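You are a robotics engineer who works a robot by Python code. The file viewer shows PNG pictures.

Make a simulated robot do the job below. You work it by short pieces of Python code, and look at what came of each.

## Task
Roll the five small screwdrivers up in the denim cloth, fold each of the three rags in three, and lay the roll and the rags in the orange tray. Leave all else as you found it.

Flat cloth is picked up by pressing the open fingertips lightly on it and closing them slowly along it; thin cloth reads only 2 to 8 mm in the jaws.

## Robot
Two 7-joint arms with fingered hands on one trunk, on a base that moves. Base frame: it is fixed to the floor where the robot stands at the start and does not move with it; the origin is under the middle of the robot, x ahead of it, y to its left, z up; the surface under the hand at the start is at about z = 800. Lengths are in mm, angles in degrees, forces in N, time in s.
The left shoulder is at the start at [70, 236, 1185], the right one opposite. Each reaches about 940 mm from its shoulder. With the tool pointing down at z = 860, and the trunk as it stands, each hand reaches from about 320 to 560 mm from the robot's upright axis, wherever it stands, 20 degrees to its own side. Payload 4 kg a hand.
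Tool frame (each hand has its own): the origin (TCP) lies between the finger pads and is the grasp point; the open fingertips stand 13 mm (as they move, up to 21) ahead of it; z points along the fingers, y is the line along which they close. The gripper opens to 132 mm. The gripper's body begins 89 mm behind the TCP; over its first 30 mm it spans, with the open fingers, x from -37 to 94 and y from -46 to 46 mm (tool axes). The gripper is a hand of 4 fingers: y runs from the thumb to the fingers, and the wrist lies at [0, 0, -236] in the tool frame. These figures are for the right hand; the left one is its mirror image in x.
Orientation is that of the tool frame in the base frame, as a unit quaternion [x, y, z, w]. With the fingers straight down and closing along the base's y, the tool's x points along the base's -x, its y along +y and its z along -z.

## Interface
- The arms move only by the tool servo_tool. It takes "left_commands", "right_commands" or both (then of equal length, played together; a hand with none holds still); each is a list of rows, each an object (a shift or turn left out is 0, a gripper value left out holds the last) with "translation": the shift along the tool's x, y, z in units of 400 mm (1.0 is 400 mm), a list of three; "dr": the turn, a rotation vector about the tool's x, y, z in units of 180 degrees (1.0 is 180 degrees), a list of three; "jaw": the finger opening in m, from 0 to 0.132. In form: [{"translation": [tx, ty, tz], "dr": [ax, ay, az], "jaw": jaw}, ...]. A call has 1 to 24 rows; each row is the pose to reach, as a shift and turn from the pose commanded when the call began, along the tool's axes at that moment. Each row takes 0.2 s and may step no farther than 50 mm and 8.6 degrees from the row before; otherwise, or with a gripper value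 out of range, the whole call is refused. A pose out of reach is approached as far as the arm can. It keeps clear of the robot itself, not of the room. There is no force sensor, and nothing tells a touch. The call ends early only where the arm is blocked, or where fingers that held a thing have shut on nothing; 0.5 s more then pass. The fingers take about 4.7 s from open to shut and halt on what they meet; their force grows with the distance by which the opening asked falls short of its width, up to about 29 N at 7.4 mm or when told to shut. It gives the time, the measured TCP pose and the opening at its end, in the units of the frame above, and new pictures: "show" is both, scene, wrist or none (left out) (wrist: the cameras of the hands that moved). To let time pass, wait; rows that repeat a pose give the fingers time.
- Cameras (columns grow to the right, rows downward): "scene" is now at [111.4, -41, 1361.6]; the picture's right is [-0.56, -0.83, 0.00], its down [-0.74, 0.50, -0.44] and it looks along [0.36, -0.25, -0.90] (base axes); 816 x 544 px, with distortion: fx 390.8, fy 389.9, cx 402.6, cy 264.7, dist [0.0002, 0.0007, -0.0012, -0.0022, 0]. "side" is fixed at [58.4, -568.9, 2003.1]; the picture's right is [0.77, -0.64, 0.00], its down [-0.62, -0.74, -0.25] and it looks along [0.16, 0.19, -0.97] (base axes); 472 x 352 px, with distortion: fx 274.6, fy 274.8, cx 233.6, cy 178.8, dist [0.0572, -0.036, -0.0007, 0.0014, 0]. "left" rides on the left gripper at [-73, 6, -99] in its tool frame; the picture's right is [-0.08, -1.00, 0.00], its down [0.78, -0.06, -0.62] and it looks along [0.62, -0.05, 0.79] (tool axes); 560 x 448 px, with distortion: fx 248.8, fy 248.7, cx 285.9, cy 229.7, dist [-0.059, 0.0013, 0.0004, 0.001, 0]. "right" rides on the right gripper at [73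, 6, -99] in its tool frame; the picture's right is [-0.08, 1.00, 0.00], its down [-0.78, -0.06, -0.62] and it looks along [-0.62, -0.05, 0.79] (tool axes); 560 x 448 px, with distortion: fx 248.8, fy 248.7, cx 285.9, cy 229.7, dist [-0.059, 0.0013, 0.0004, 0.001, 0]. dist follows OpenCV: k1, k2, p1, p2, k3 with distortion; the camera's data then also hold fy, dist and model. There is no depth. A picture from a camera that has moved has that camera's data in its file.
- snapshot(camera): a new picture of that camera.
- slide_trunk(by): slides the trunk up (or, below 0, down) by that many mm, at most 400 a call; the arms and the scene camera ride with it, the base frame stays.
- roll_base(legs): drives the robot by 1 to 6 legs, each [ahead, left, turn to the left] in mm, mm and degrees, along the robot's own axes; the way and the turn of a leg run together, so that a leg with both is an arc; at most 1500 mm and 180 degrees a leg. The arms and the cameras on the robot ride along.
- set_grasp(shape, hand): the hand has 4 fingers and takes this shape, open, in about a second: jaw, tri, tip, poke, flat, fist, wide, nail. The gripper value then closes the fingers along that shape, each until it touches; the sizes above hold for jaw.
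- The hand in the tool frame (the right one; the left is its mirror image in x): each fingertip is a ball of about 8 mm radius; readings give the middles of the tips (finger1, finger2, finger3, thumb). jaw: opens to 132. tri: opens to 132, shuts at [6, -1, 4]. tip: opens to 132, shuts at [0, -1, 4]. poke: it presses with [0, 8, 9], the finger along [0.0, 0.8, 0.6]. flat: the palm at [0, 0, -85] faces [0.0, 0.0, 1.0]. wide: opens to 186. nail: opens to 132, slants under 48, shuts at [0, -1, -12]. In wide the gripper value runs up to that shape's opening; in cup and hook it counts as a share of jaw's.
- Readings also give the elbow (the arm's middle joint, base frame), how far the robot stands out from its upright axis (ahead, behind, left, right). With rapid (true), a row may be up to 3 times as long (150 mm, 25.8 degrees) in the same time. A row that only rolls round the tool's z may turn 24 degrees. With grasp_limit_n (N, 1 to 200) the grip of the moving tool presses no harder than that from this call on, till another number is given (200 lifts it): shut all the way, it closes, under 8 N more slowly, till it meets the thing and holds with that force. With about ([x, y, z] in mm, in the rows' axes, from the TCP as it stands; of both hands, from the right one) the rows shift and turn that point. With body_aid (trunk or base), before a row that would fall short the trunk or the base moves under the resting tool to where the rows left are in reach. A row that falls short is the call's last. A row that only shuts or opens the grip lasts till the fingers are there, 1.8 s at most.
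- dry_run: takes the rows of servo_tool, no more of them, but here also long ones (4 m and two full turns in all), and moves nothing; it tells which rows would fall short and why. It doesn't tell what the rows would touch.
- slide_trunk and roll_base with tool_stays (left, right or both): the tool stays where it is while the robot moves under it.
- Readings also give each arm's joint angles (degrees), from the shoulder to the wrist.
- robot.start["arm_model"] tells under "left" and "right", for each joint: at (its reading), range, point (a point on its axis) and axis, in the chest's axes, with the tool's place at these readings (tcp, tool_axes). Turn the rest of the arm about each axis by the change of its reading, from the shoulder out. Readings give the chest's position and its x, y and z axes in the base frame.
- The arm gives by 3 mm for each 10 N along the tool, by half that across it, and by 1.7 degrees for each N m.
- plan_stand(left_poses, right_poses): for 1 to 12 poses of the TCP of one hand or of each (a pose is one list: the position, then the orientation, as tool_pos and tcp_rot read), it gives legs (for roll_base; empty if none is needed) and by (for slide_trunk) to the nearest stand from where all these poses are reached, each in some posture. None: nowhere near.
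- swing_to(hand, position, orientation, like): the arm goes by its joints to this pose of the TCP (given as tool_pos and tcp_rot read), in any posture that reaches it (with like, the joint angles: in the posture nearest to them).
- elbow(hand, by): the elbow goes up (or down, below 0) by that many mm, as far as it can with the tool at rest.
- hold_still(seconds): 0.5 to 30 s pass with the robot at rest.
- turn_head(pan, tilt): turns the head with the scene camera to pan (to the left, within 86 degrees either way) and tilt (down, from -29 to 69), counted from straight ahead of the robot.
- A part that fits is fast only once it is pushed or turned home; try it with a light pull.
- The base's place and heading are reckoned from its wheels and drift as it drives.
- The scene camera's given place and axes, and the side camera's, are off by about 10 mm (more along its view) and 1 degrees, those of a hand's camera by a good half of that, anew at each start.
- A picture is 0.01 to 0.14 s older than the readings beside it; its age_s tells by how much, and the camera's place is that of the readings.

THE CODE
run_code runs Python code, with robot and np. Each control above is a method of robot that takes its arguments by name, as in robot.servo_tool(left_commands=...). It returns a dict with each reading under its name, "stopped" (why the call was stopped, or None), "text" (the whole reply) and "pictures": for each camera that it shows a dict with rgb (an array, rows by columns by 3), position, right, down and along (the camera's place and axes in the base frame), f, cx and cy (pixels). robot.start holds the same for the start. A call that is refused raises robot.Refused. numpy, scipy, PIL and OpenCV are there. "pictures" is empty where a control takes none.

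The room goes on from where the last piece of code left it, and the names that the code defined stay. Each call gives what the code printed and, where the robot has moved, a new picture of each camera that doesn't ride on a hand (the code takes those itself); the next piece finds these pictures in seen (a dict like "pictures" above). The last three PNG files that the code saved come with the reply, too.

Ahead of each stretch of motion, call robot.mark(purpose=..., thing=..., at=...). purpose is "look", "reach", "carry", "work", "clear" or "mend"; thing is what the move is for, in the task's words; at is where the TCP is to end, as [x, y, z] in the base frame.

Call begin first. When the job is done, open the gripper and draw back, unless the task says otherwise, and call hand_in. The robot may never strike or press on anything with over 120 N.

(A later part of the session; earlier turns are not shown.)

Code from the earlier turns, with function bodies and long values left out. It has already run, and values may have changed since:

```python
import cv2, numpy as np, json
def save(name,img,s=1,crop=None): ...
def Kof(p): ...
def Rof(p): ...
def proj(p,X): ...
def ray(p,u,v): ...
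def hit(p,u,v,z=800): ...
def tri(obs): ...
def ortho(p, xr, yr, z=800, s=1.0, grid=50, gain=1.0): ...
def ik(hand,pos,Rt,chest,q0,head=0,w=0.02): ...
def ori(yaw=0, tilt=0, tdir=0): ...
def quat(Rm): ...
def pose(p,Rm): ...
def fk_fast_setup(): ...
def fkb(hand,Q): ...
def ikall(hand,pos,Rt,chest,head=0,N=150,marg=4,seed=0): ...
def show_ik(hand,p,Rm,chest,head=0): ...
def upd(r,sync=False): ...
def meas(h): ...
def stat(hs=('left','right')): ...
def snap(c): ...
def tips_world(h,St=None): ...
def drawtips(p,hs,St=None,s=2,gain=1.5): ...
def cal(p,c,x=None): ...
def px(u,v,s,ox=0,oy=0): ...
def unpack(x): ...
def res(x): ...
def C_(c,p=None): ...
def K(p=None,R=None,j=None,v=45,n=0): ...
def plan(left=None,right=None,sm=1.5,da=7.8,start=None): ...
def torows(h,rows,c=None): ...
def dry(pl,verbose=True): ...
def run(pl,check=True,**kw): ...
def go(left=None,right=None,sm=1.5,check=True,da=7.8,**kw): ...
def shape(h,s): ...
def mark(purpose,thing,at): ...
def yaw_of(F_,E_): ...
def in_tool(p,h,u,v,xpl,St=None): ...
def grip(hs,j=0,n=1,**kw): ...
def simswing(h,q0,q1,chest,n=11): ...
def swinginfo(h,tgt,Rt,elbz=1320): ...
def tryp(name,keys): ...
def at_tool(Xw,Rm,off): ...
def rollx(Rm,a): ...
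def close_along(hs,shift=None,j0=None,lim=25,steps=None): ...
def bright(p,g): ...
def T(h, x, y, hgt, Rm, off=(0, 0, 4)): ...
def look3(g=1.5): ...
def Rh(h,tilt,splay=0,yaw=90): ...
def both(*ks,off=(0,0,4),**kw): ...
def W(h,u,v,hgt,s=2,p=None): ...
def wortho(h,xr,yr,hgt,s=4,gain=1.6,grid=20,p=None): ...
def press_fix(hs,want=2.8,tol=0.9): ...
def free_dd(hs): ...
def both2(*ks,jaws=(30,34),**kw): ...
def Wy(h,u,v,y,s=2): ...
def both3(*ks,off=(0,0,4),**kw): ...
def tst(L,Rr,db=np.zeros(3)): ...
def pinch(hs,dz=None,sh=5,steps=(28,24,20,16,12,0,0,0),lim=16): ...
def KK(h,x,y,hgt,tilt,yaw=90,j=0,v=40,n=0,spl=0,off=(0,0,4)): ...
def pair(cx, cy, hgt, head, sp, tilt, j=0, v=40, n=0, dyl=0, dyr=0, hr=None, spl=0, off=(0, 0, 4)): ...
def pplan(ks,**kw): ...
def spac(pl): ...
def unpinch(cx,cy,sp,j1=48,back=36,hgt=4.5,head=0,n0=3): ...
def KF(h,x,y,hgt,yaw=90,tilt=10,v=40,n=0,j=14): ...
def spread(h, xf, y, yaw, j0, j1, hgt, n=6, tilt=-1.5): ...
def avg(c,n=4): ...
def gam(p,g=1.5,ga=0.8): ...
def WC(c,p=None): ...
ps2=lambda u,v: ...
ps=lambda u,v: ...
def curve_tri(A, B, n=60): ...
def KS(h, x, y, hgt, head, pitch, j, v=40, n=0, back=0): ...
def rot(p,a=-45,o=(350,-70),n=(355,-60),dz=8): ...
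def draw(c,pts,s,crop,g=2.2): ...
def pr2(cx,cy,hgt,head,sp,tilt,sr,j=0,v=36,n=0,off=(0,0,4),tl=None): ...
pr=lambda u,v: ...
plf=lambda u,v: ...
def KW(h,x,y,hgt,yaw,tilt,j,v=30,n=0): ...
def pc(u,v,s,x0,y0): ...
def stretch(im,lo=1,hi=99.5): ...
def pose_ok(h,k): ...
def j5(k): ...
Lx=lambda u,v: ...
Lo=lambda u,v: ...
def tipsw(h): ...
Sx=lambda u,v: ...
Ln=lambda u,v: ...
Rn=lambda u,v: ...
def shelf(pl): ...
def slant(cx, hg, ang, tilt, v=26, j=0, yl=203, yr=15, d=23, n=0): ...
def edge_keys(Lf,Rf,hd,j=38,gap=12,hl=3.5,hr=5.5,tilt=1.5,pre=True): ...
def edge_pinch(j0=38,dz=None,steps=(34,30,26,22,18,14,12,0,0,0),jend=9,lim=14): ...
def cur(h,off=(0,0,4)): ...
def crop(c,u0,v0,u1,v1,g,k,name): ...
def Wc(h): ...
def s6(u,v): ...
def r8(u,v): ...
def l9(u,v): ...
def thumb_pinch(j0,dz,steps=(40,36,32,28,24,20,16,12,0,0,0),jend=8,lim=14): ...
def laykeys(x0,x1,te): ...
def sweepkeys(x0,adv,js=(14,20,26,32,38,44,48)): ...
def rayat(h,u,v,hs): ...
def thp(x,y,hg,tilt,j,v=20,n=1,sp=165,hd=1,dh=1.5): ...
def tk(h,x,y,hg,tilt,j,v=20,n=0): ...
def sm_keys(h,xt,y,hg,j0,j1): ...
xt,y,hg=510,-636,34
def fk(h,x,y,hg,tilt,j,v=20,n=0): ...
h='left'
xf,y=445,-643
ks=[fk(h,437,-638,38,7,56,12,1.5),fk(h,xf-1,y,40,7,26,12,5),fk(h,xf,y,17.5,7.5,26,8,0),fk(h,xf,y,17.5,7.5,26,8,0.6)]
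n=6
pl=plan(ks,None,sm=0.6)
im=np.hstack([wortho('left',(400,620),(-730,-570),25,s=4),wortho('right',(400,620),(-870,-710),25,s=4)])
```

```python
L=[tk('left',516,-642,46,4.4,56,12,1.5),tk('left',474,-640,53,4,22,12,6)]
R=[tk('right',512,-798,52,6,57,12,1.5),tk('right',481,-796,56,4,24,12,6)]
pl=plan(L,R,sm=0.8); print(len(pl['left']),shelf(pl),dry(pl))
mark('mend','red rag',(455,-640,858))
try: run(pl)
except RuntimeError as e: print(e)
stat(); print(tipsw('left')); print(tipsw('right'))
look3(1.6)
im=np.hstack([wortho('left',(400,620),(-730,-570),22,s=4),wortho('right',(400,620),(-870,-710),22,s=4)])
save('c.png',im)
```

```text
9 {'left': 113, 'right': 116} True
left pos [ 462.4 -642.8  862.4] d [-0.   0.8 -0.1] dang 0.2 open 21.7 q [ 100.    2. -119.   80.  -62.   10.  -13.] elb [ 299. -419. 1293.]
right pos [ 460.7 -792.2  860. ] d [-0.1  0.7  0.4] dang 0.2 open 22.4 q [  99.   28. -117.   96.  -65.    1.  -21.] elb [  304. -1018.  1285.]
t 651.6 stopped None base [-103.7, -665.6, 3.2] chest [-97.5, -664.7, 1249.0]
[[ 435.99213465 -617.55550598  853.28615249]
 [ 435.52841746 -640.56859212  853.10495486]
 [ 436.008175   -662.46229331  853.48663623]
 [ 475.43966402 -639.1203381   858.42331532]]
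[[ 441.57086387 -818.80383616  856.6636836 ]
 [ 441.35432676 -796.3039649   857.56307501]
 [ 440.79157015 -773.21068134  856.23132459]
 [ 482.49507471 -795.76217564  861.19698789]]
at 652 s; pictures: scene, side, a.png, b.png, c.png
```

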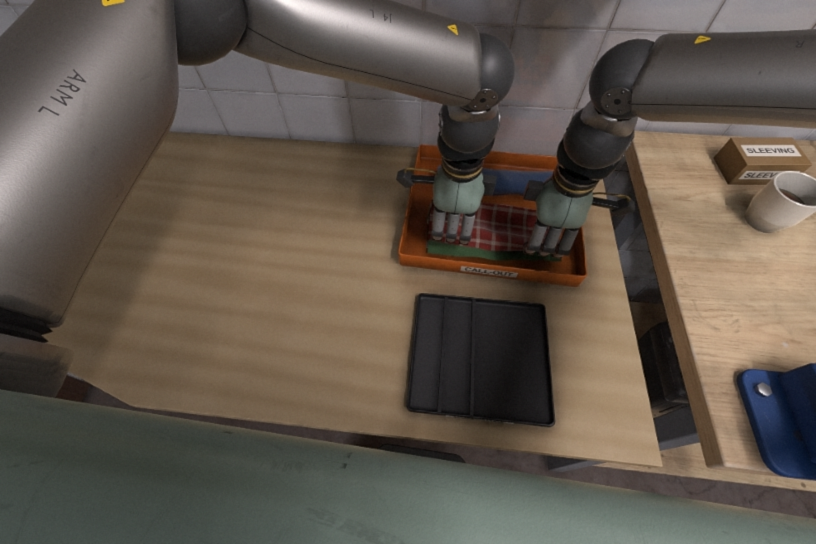

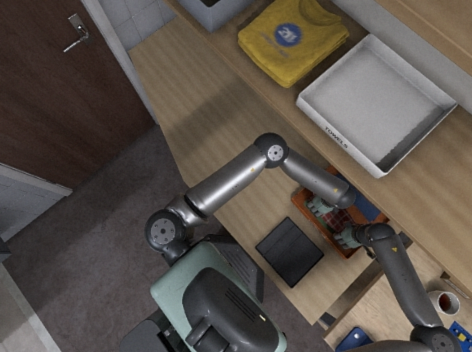

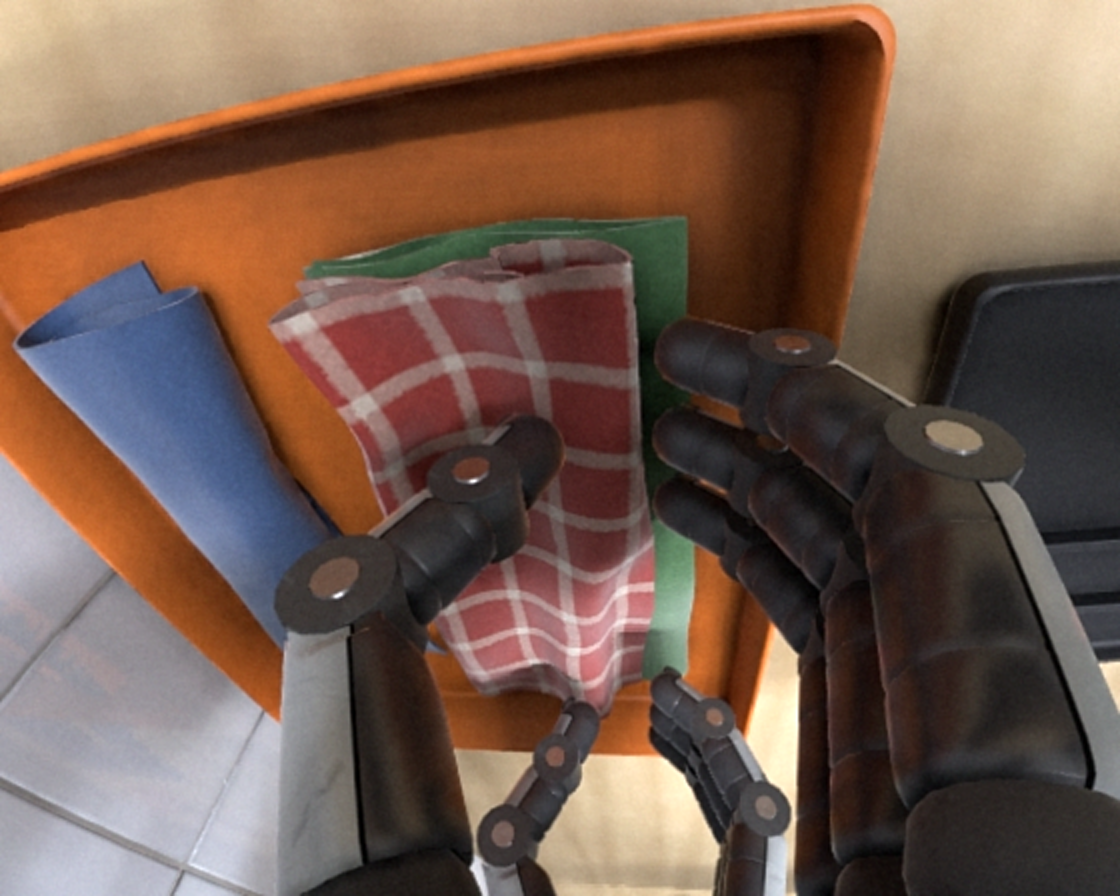

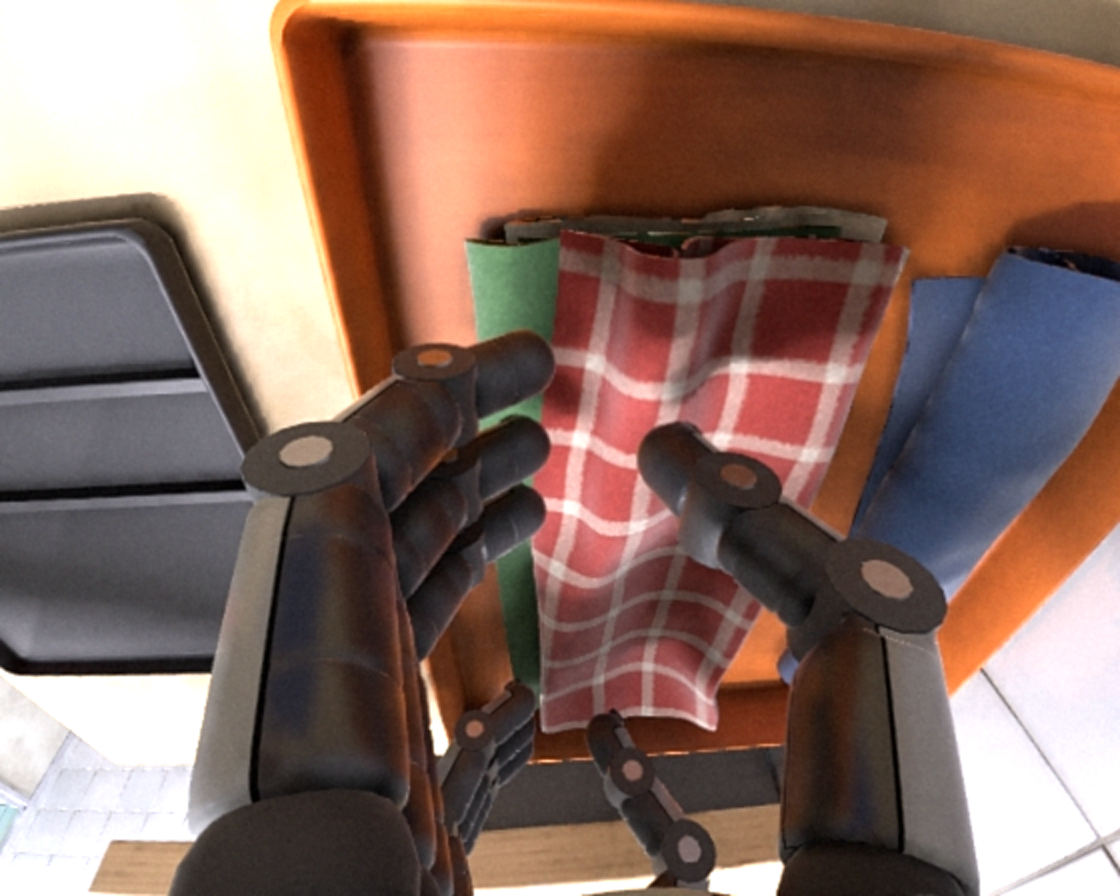

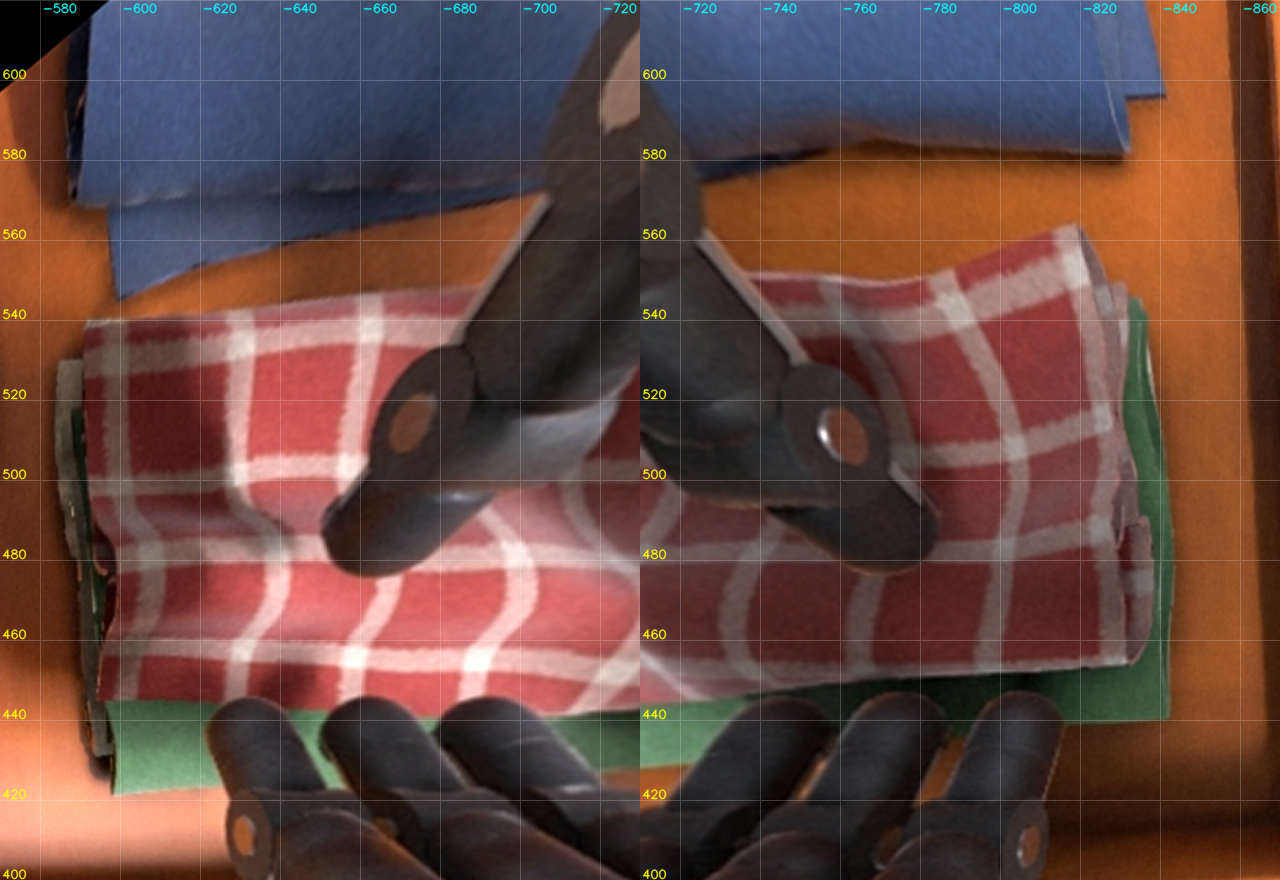

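```python
def rayy(h,u,v,y):
    c=Wc(h); d=ray(c,u,v); o=np.array(c['position']); return o+d*(y-o[1])/d[1]-[0,0,804]
print('L joint',rayy('left',432/2,357/2,-608.5),rayy('left',432/2,357/2,-609.5))
print('R joint',rayy('right',791/2,344/2,-828),rayy('right',791/2,344/2,-827))
print('L joint of finger3 from right cam',rayy('right',714/2,717/2,-671.5))
print('R joint of finger3 from left cam',rayy('left',475/2,729/2,-764))
im=np.hstack([wortho('left',(370,470),(-730,-550),35,s=4,gain=1.2),wortho('right',(370,470),(-890,-710),35,s=4,gain=1.8)])
save('c.png',im)
save('a.png',ortho(C_('scene'),(370,600),(-900,-540),z=804+35,s=3,gain=2))
```

```text
L joint [ 419.26361696 -608.5          65.47871831] [ 418.88119151 -609.5          63.53787277]
R joint [ 423.97841257 -828.           64.94554644] [ 423.24941619 -827.           62.90804585]
L joint of finger3 from right cam [ 421.27494769 -671.5          66.41473888]
R joint of finger3 from left cam [ 420.94486012 -764.           68.61767134]
at 652 s; pictures: c.png, a.png
```

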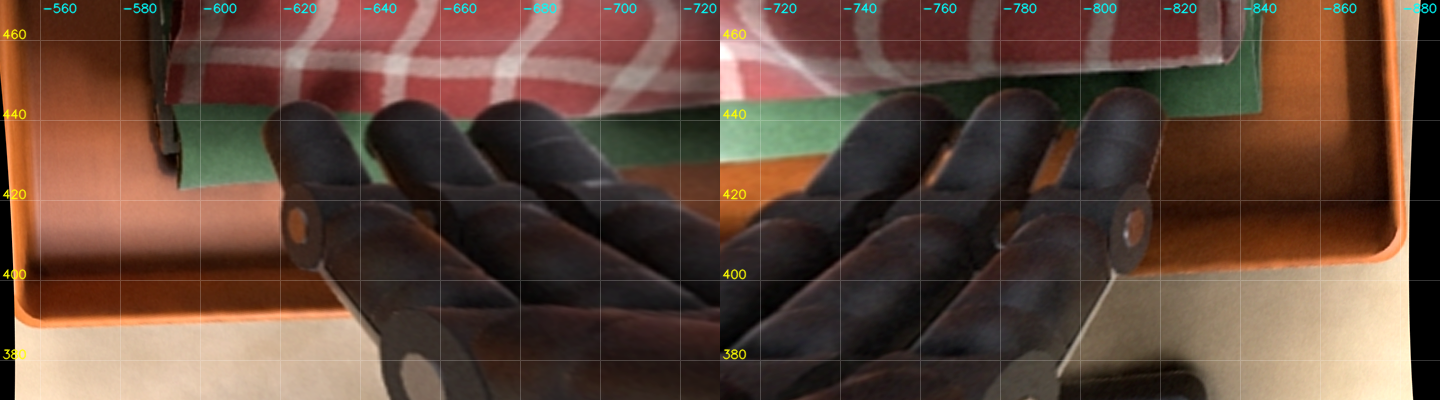

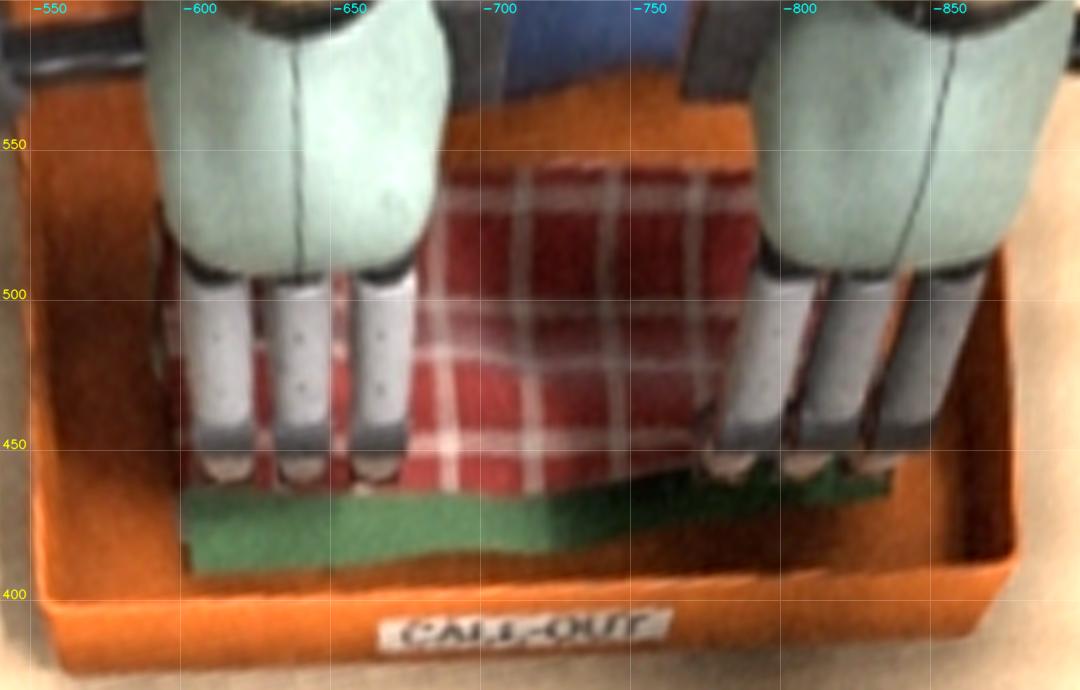

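```python
def pk(h,x,y,hg,j0,tilt):
    ks=[tk(h,x,y,hg,tilt,j0,10),tk(h,x,y,hg,tilt,j0,10,0.4)]
    js=np.linspace(j0,0,5)[1:]
    for i,j in enumerate(js): ks.append(tk(h,x,y,hg+0.75*(i+1),tilt,j,20,1))
    ks.append(tk(h,x,y,hg+3,tilt,0,20,2.5))
    return ks
pl=plan(pk('left',471,-640,26.5,22,2.5),pk('right',479,-796,29,24,3),sm=0.5); print(len(pl['left']),shelf(pl),dry(pl))
mark('mend','red rag',(463,-640,835))
try: run(pl)
except RuntimeError as e: print(e)
stat(); print(tipsw('left')); print(tipsw('right'))
look3(1.6); crop('scene',400,150,620,290,2.2,5,'c.png')
```

```text
11 {'left': 120, 'right': 123} True
left pos [ 470.3 -643.1  840.2] d [-0.2  0.3  0.3] dang 0.3 open 0.0 q [  97.    0. -121.   75.  -61.   12.  -16.] elb [ 301. -429. 1276.]
right pos [ 470.9 -792.1  837.2] d [0.1 0.5 0.6] dang 0.2 open 0.0 q [  97.   26. -119.   91.  -63.    2.  -23.] elb [  310. -1007.  1273.]
t 654.3 stopped None base [-103.7, -665.6, 3.2] chest [-97.8, -664.6, 1250.5]
[[ 468.09759327 -616.70756229  835.77860203]
 [ 455.31357797 -640.15972035  828.66416353]
 [ 467.66118478 -663.01941661  836.33690053]
 [ 464.94967715 -640.26961879  834.62096761]]
[[ 475.20834509 -818.54095072  837.44483349]
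 [ 460.78924216 -796.57059928  832.76155171]
 [ 473.45146752 -772.06151947  838.00684064]
 [ 478.855464   -795.4850531   835.50986357]]
at 656 s; pictures: scene, side, a.png, b.png, c.png
```

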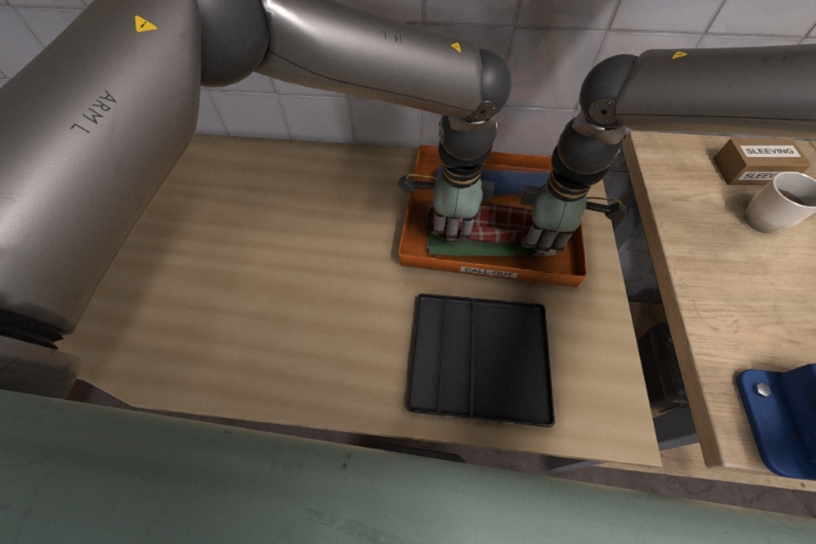

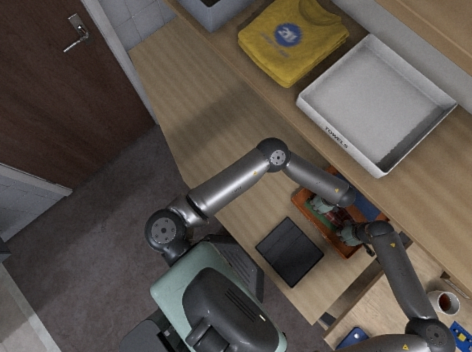

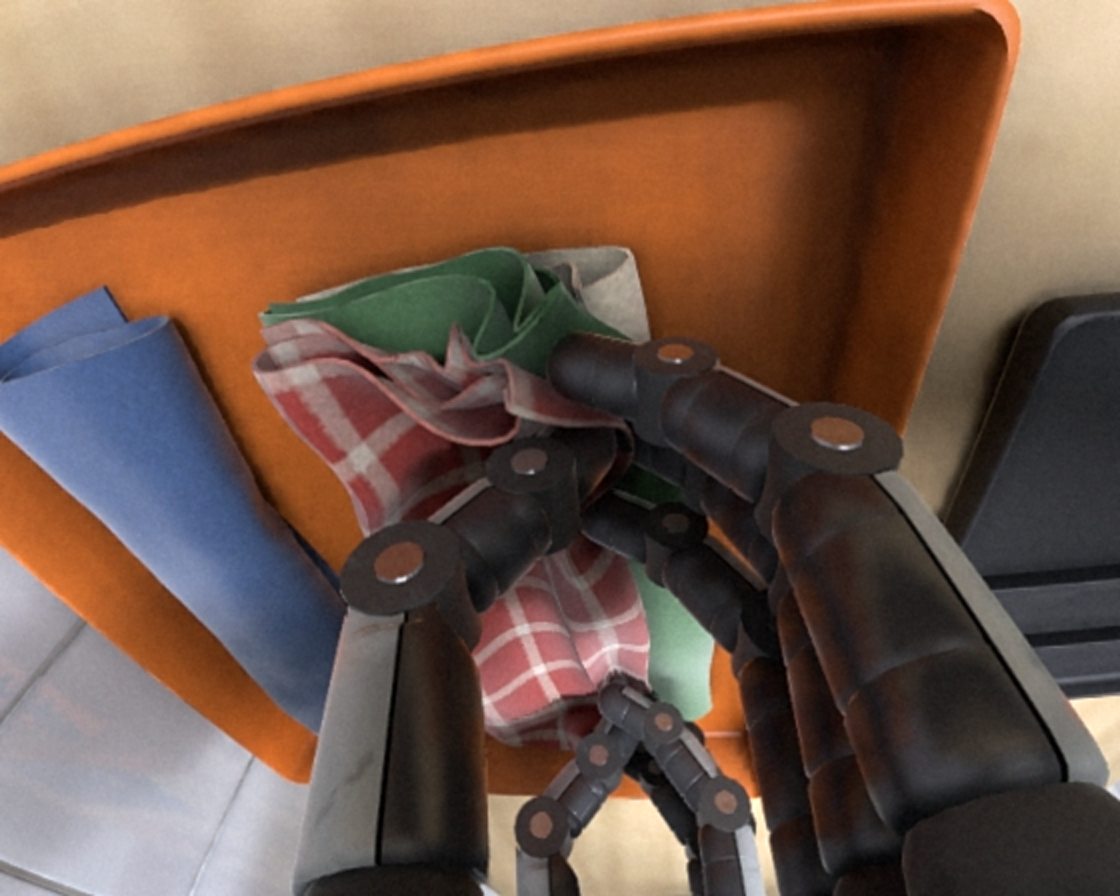

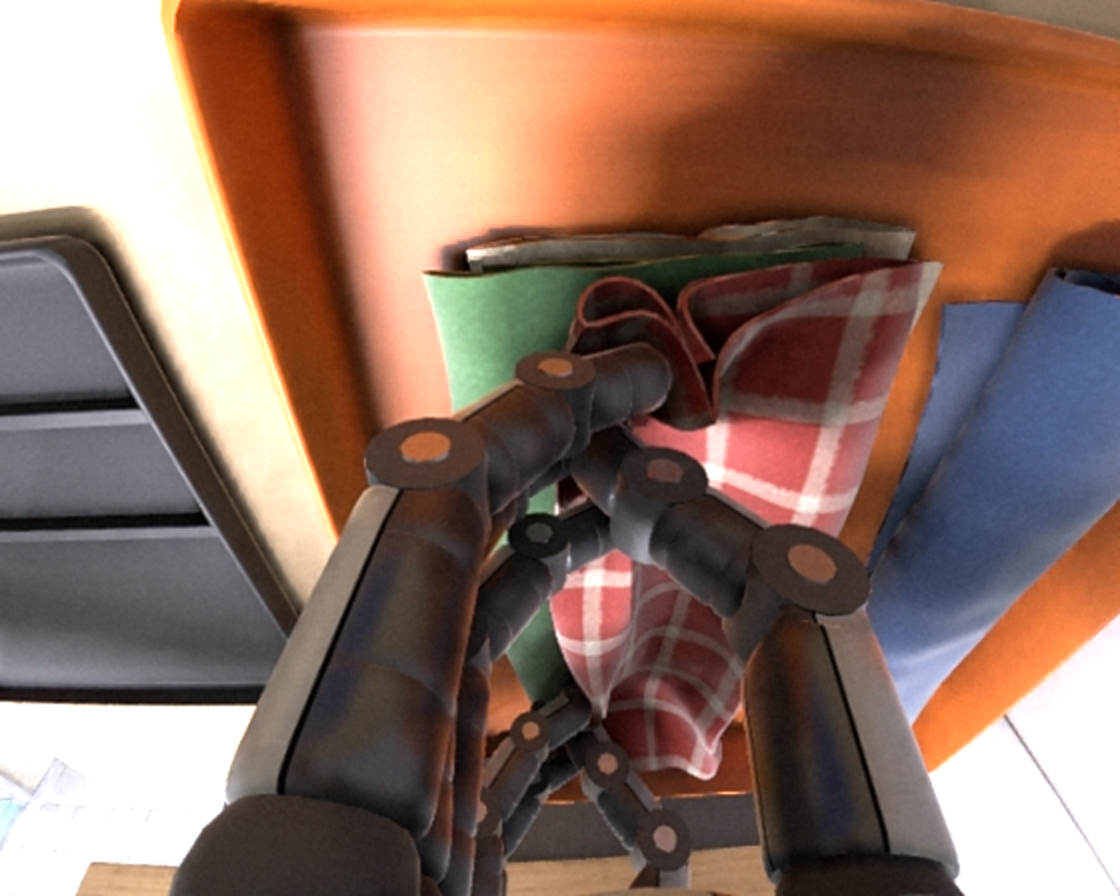

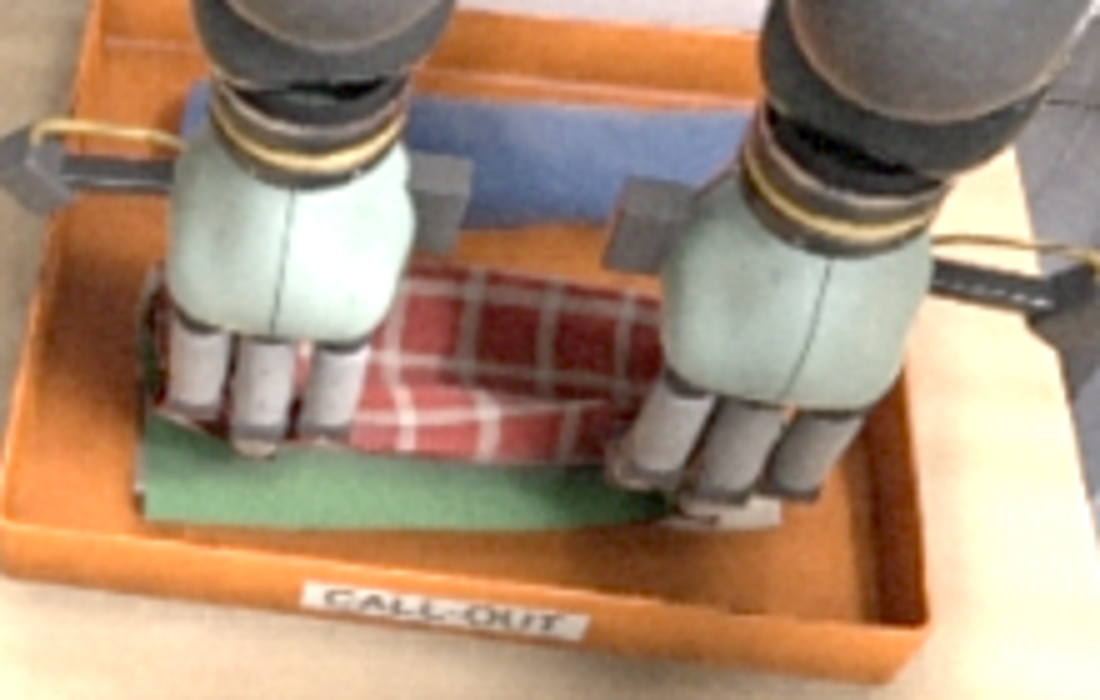

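```python
avg('left',8); avg('right',8)
crop('right',120,110,380,300,2.6,5,'a.png')
crop('left',230,110,440,330,2.2,5,'b.png')
im=np.hstack([wortho('left',(400,600),(-730,-570),22,s=4,gain=2),wortho('right',(400,600),(-870,-710),22,s=4,gain=2.4)])
save('c.png',im)
```

```text
at 656 s; pictures: a.png, b.png, c.png
```

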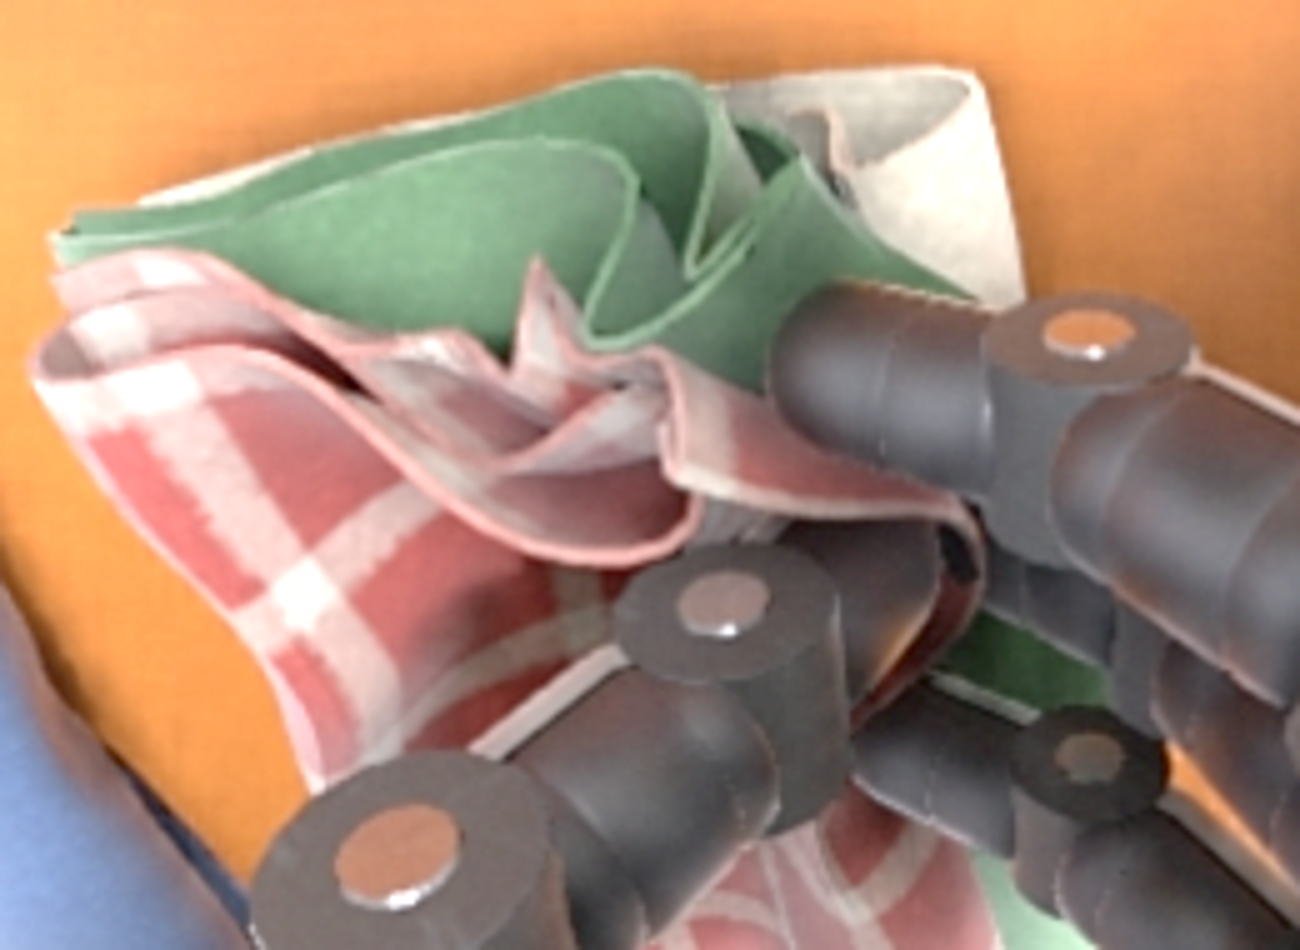

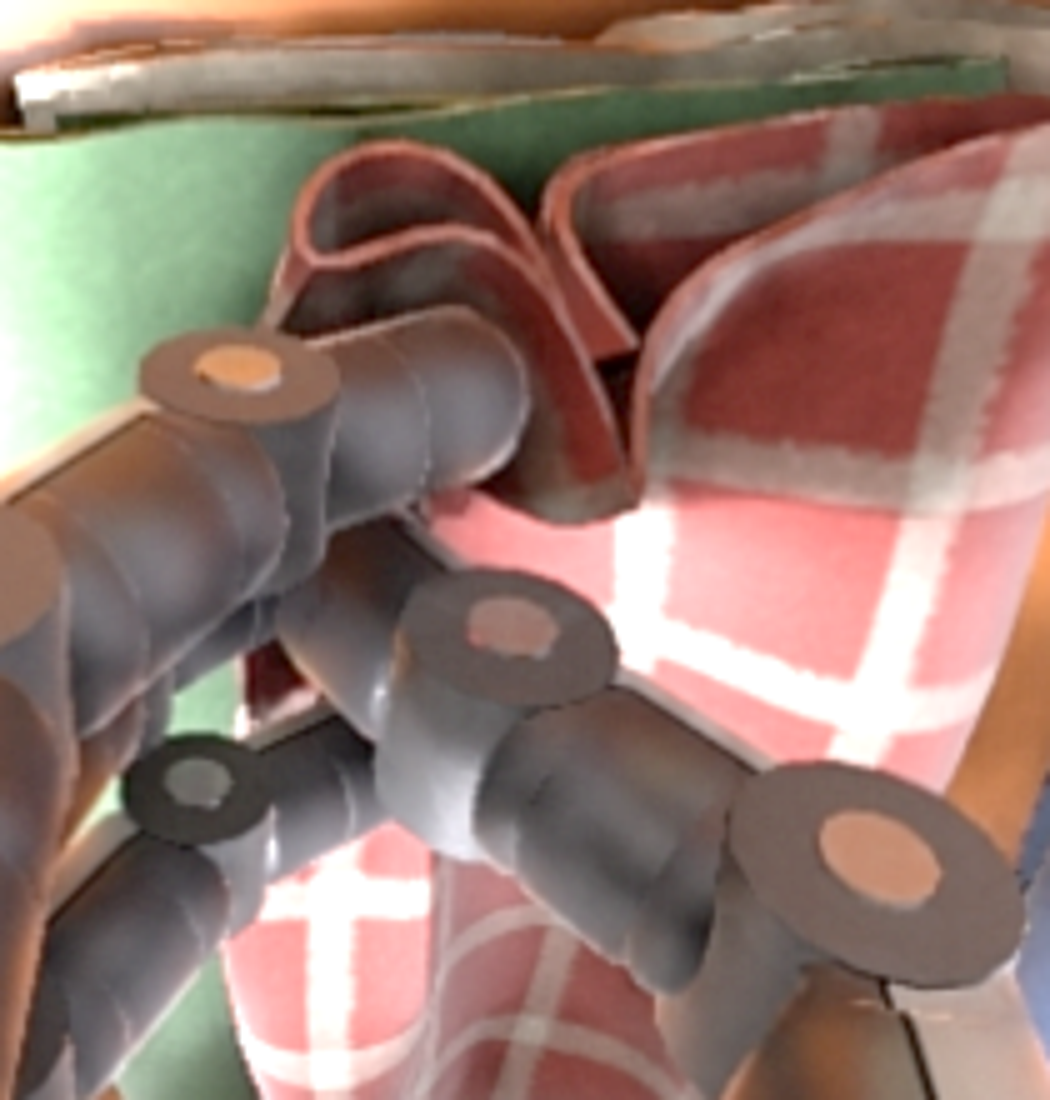

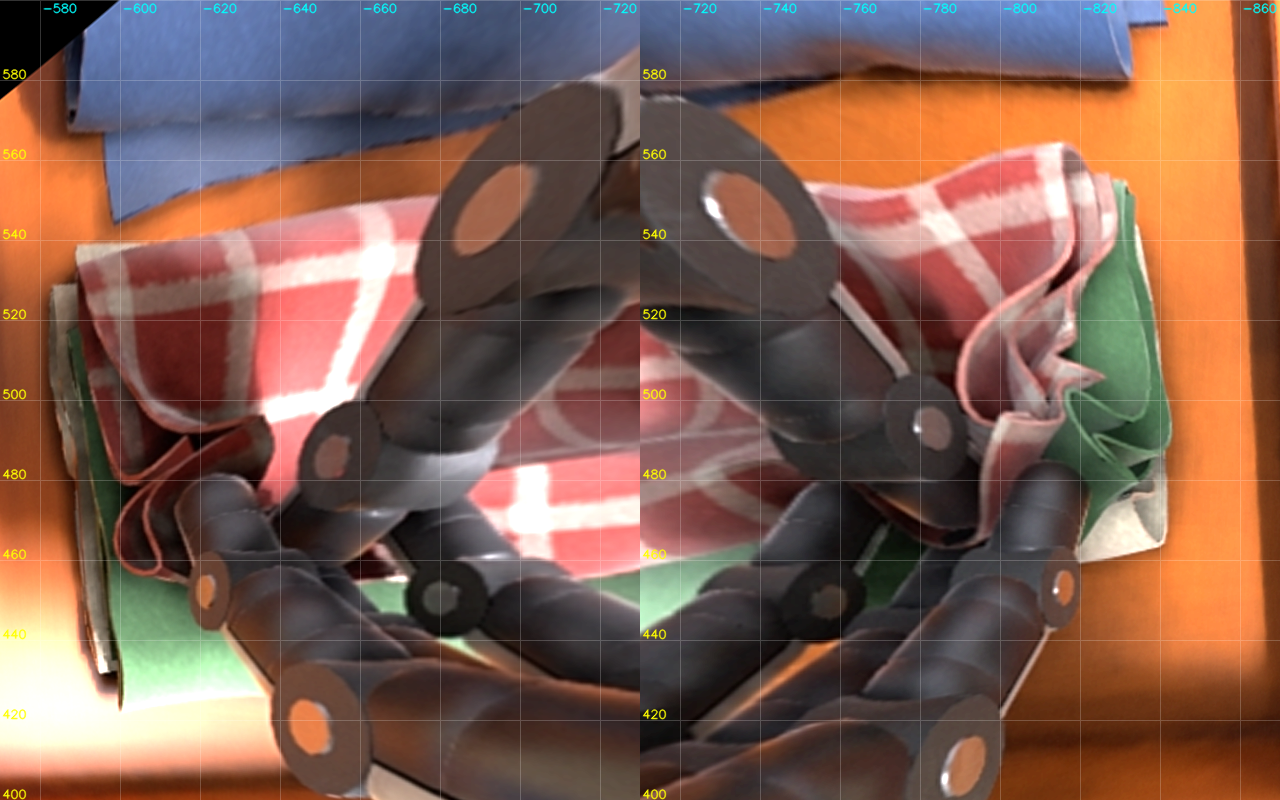

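```python
L=[tk('left',471,-640,31,2.5,8,20,1.2),tk('left',470,-640,42,2.5,18,20,2),tk('left',472,-640,54,2.5,26,20,2)]
R=[tk('right',478,-796,27,3,0,20,1.2),tk('right',468,-796,26,3,0,20,2),tk('right',457,-796,25.5,3,0,20,2)]
pl=plan(L,R,sm=0.6); print(len(pl['left']),shelf(pl),dry(pl))
mark('mend','green rag',(449,-796,831))
try: run(pl)
except RuntimeError as e: print(e)
stat(); print(tipsw('left')); print(tipsw('right'))
look3(1.8)
im=np.hstack([wortho('left',(400,600),(-730,-570),22,s=4,gain=1.8),wortho('right',(400,600),(-870,-710),22,s=4,gain=2.2)])
save('c.png',im)
```

```text
6 {'left': 111, 'right': 142} True
left pos [ 458.7 -643.   864.6] d [0.2 0.7 0.7] dang 0.3 open 26.2 q [  99.    2. -119.   80.  -63.   11.  -14.] elb [ 300. -419. 1292.]
right pos [ 449.4 -792.1  831. ] d [0.6 0.5 0.9] dang 0.2 open 0.0 q [  96.   28. -119.   96.  -63.   -0.  -21.] elb [  307. -1015.  1269.]
t 657.8 stopped None base [-103.7, -665.6, 3.2] chest [-97.9, -664.7, 1250.5]
[[ 429.48297403 -617.7830639   855.91731778]
 [ 430.58060669 -640.56878696  855.75598754]
 [ 430.42668069 -663.27076992  856.63705288]
 [ 472.31653023 -639.54511061  860.00507838]]
[[ 455.362862   -818.81334693  832.34930288]
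 [ 439.31032523 -796.57045539  826.53296047]
 [ 453.23356561 -772.44398252  830.58347703]
 [ 457.26319029 -795.08321019  831.12890844]]
at 658 s; pictures: scene, side, a.png, b.png, c.png
```

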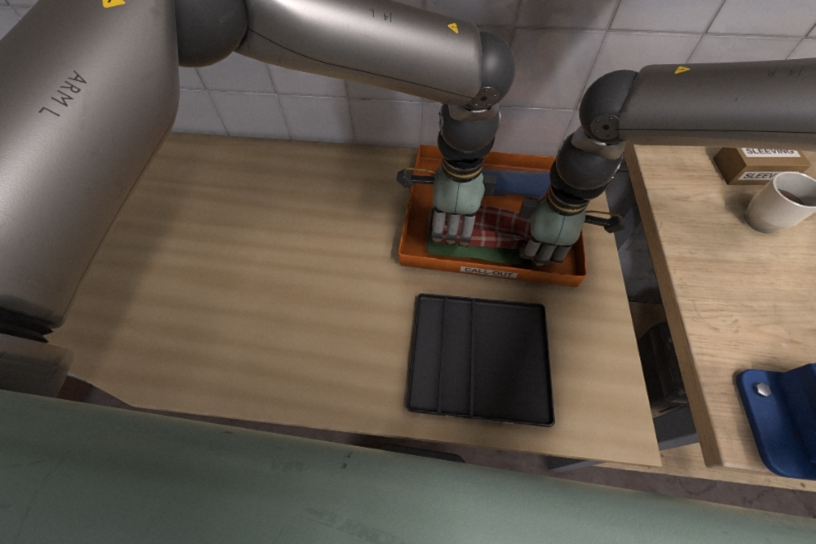

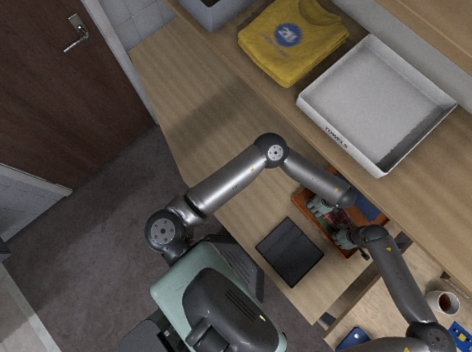

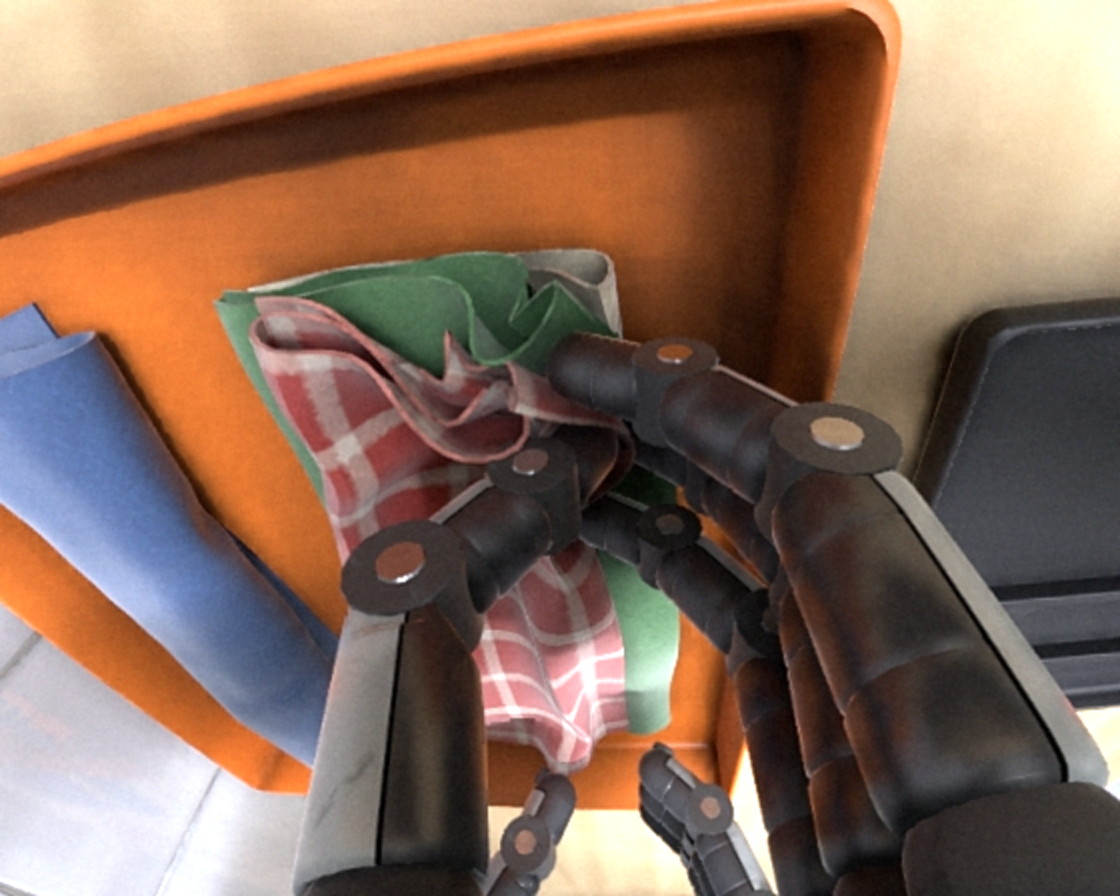

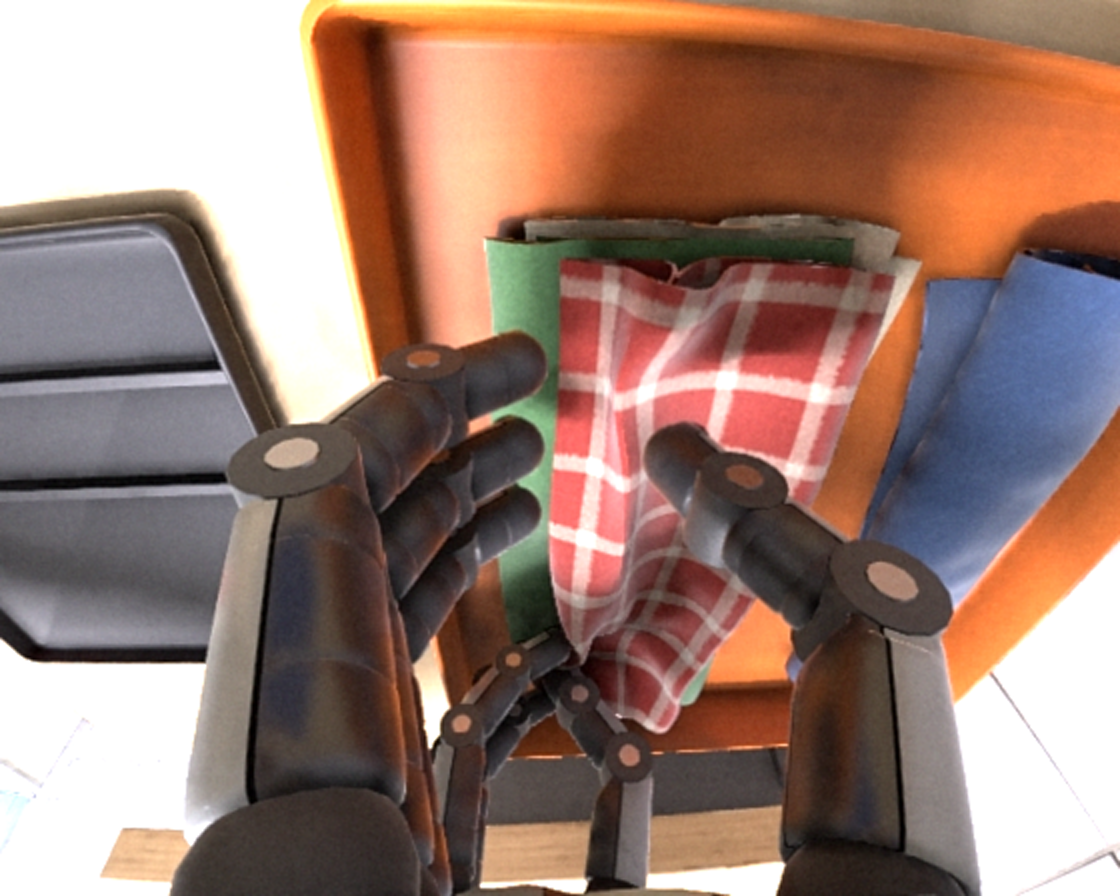

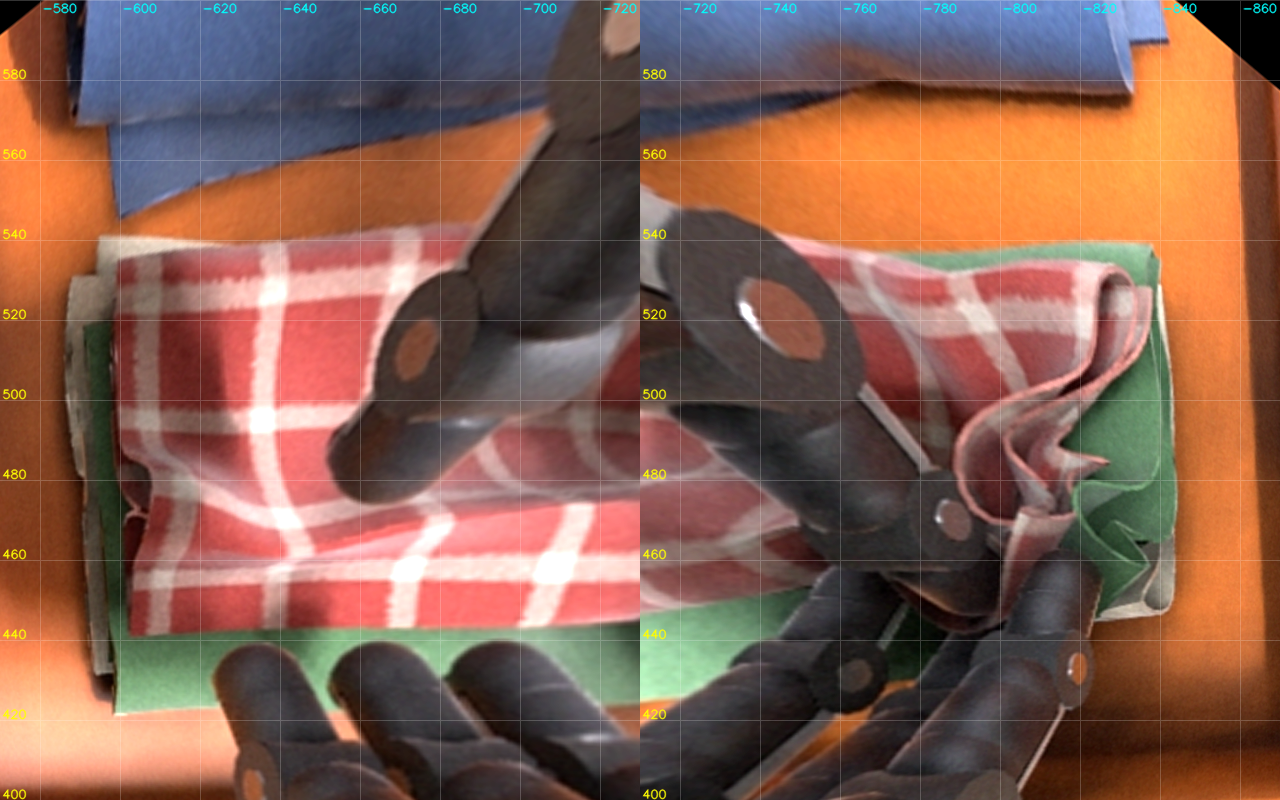

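```python
R=[tk('right',460,-795,45,8,0,10),tk('right',468,-794,70,16,0,10)]
pl=plan(None,R,sm=0.8); print(len(pl['right']),shelf(pl),dry(pl))
mark('mend','red rag',(460,-794,872))
try: run(pl)
except RuntimeError as e: print(e)
stat(); print(tipsw('right'))
look3(1.8); crop('scene',400,150,620,290,2.2,5,'c.png')
```

```text
6 {'right': 115} True
left pos [ 458.5 -643.   864.3] d [-0.   0.7  0.4] dang 0.4 open 26.6 q [  99.    2. -119.   80.  -63.   12.  -14.] elb [ 300. -419. 1292.]
right pos [ 459.  -789.9  873.7] d [-0.2  0.8  1.1] dang 0.2 open 0.0 q [ 101.   32. -119.  108.  -62.  -14.  -14.] elb [  296. -1036.  1296.]
t 659.4 stopped None base [-103.7, -665.6, 3.2] chest [-97.9, -664.5, 1249.6]
[[ 465.75811744 -816.37341883  876.19021947]
 [ 450.11214364 -793.30587856  865.28828889]
 [ 463.14594378 -770.71654056  875.88035491]
 [ 465.92223667 -792.97077763  874.32757347]]
at 660 s; pictures: scene, side, a.png, b.png, c.png
```

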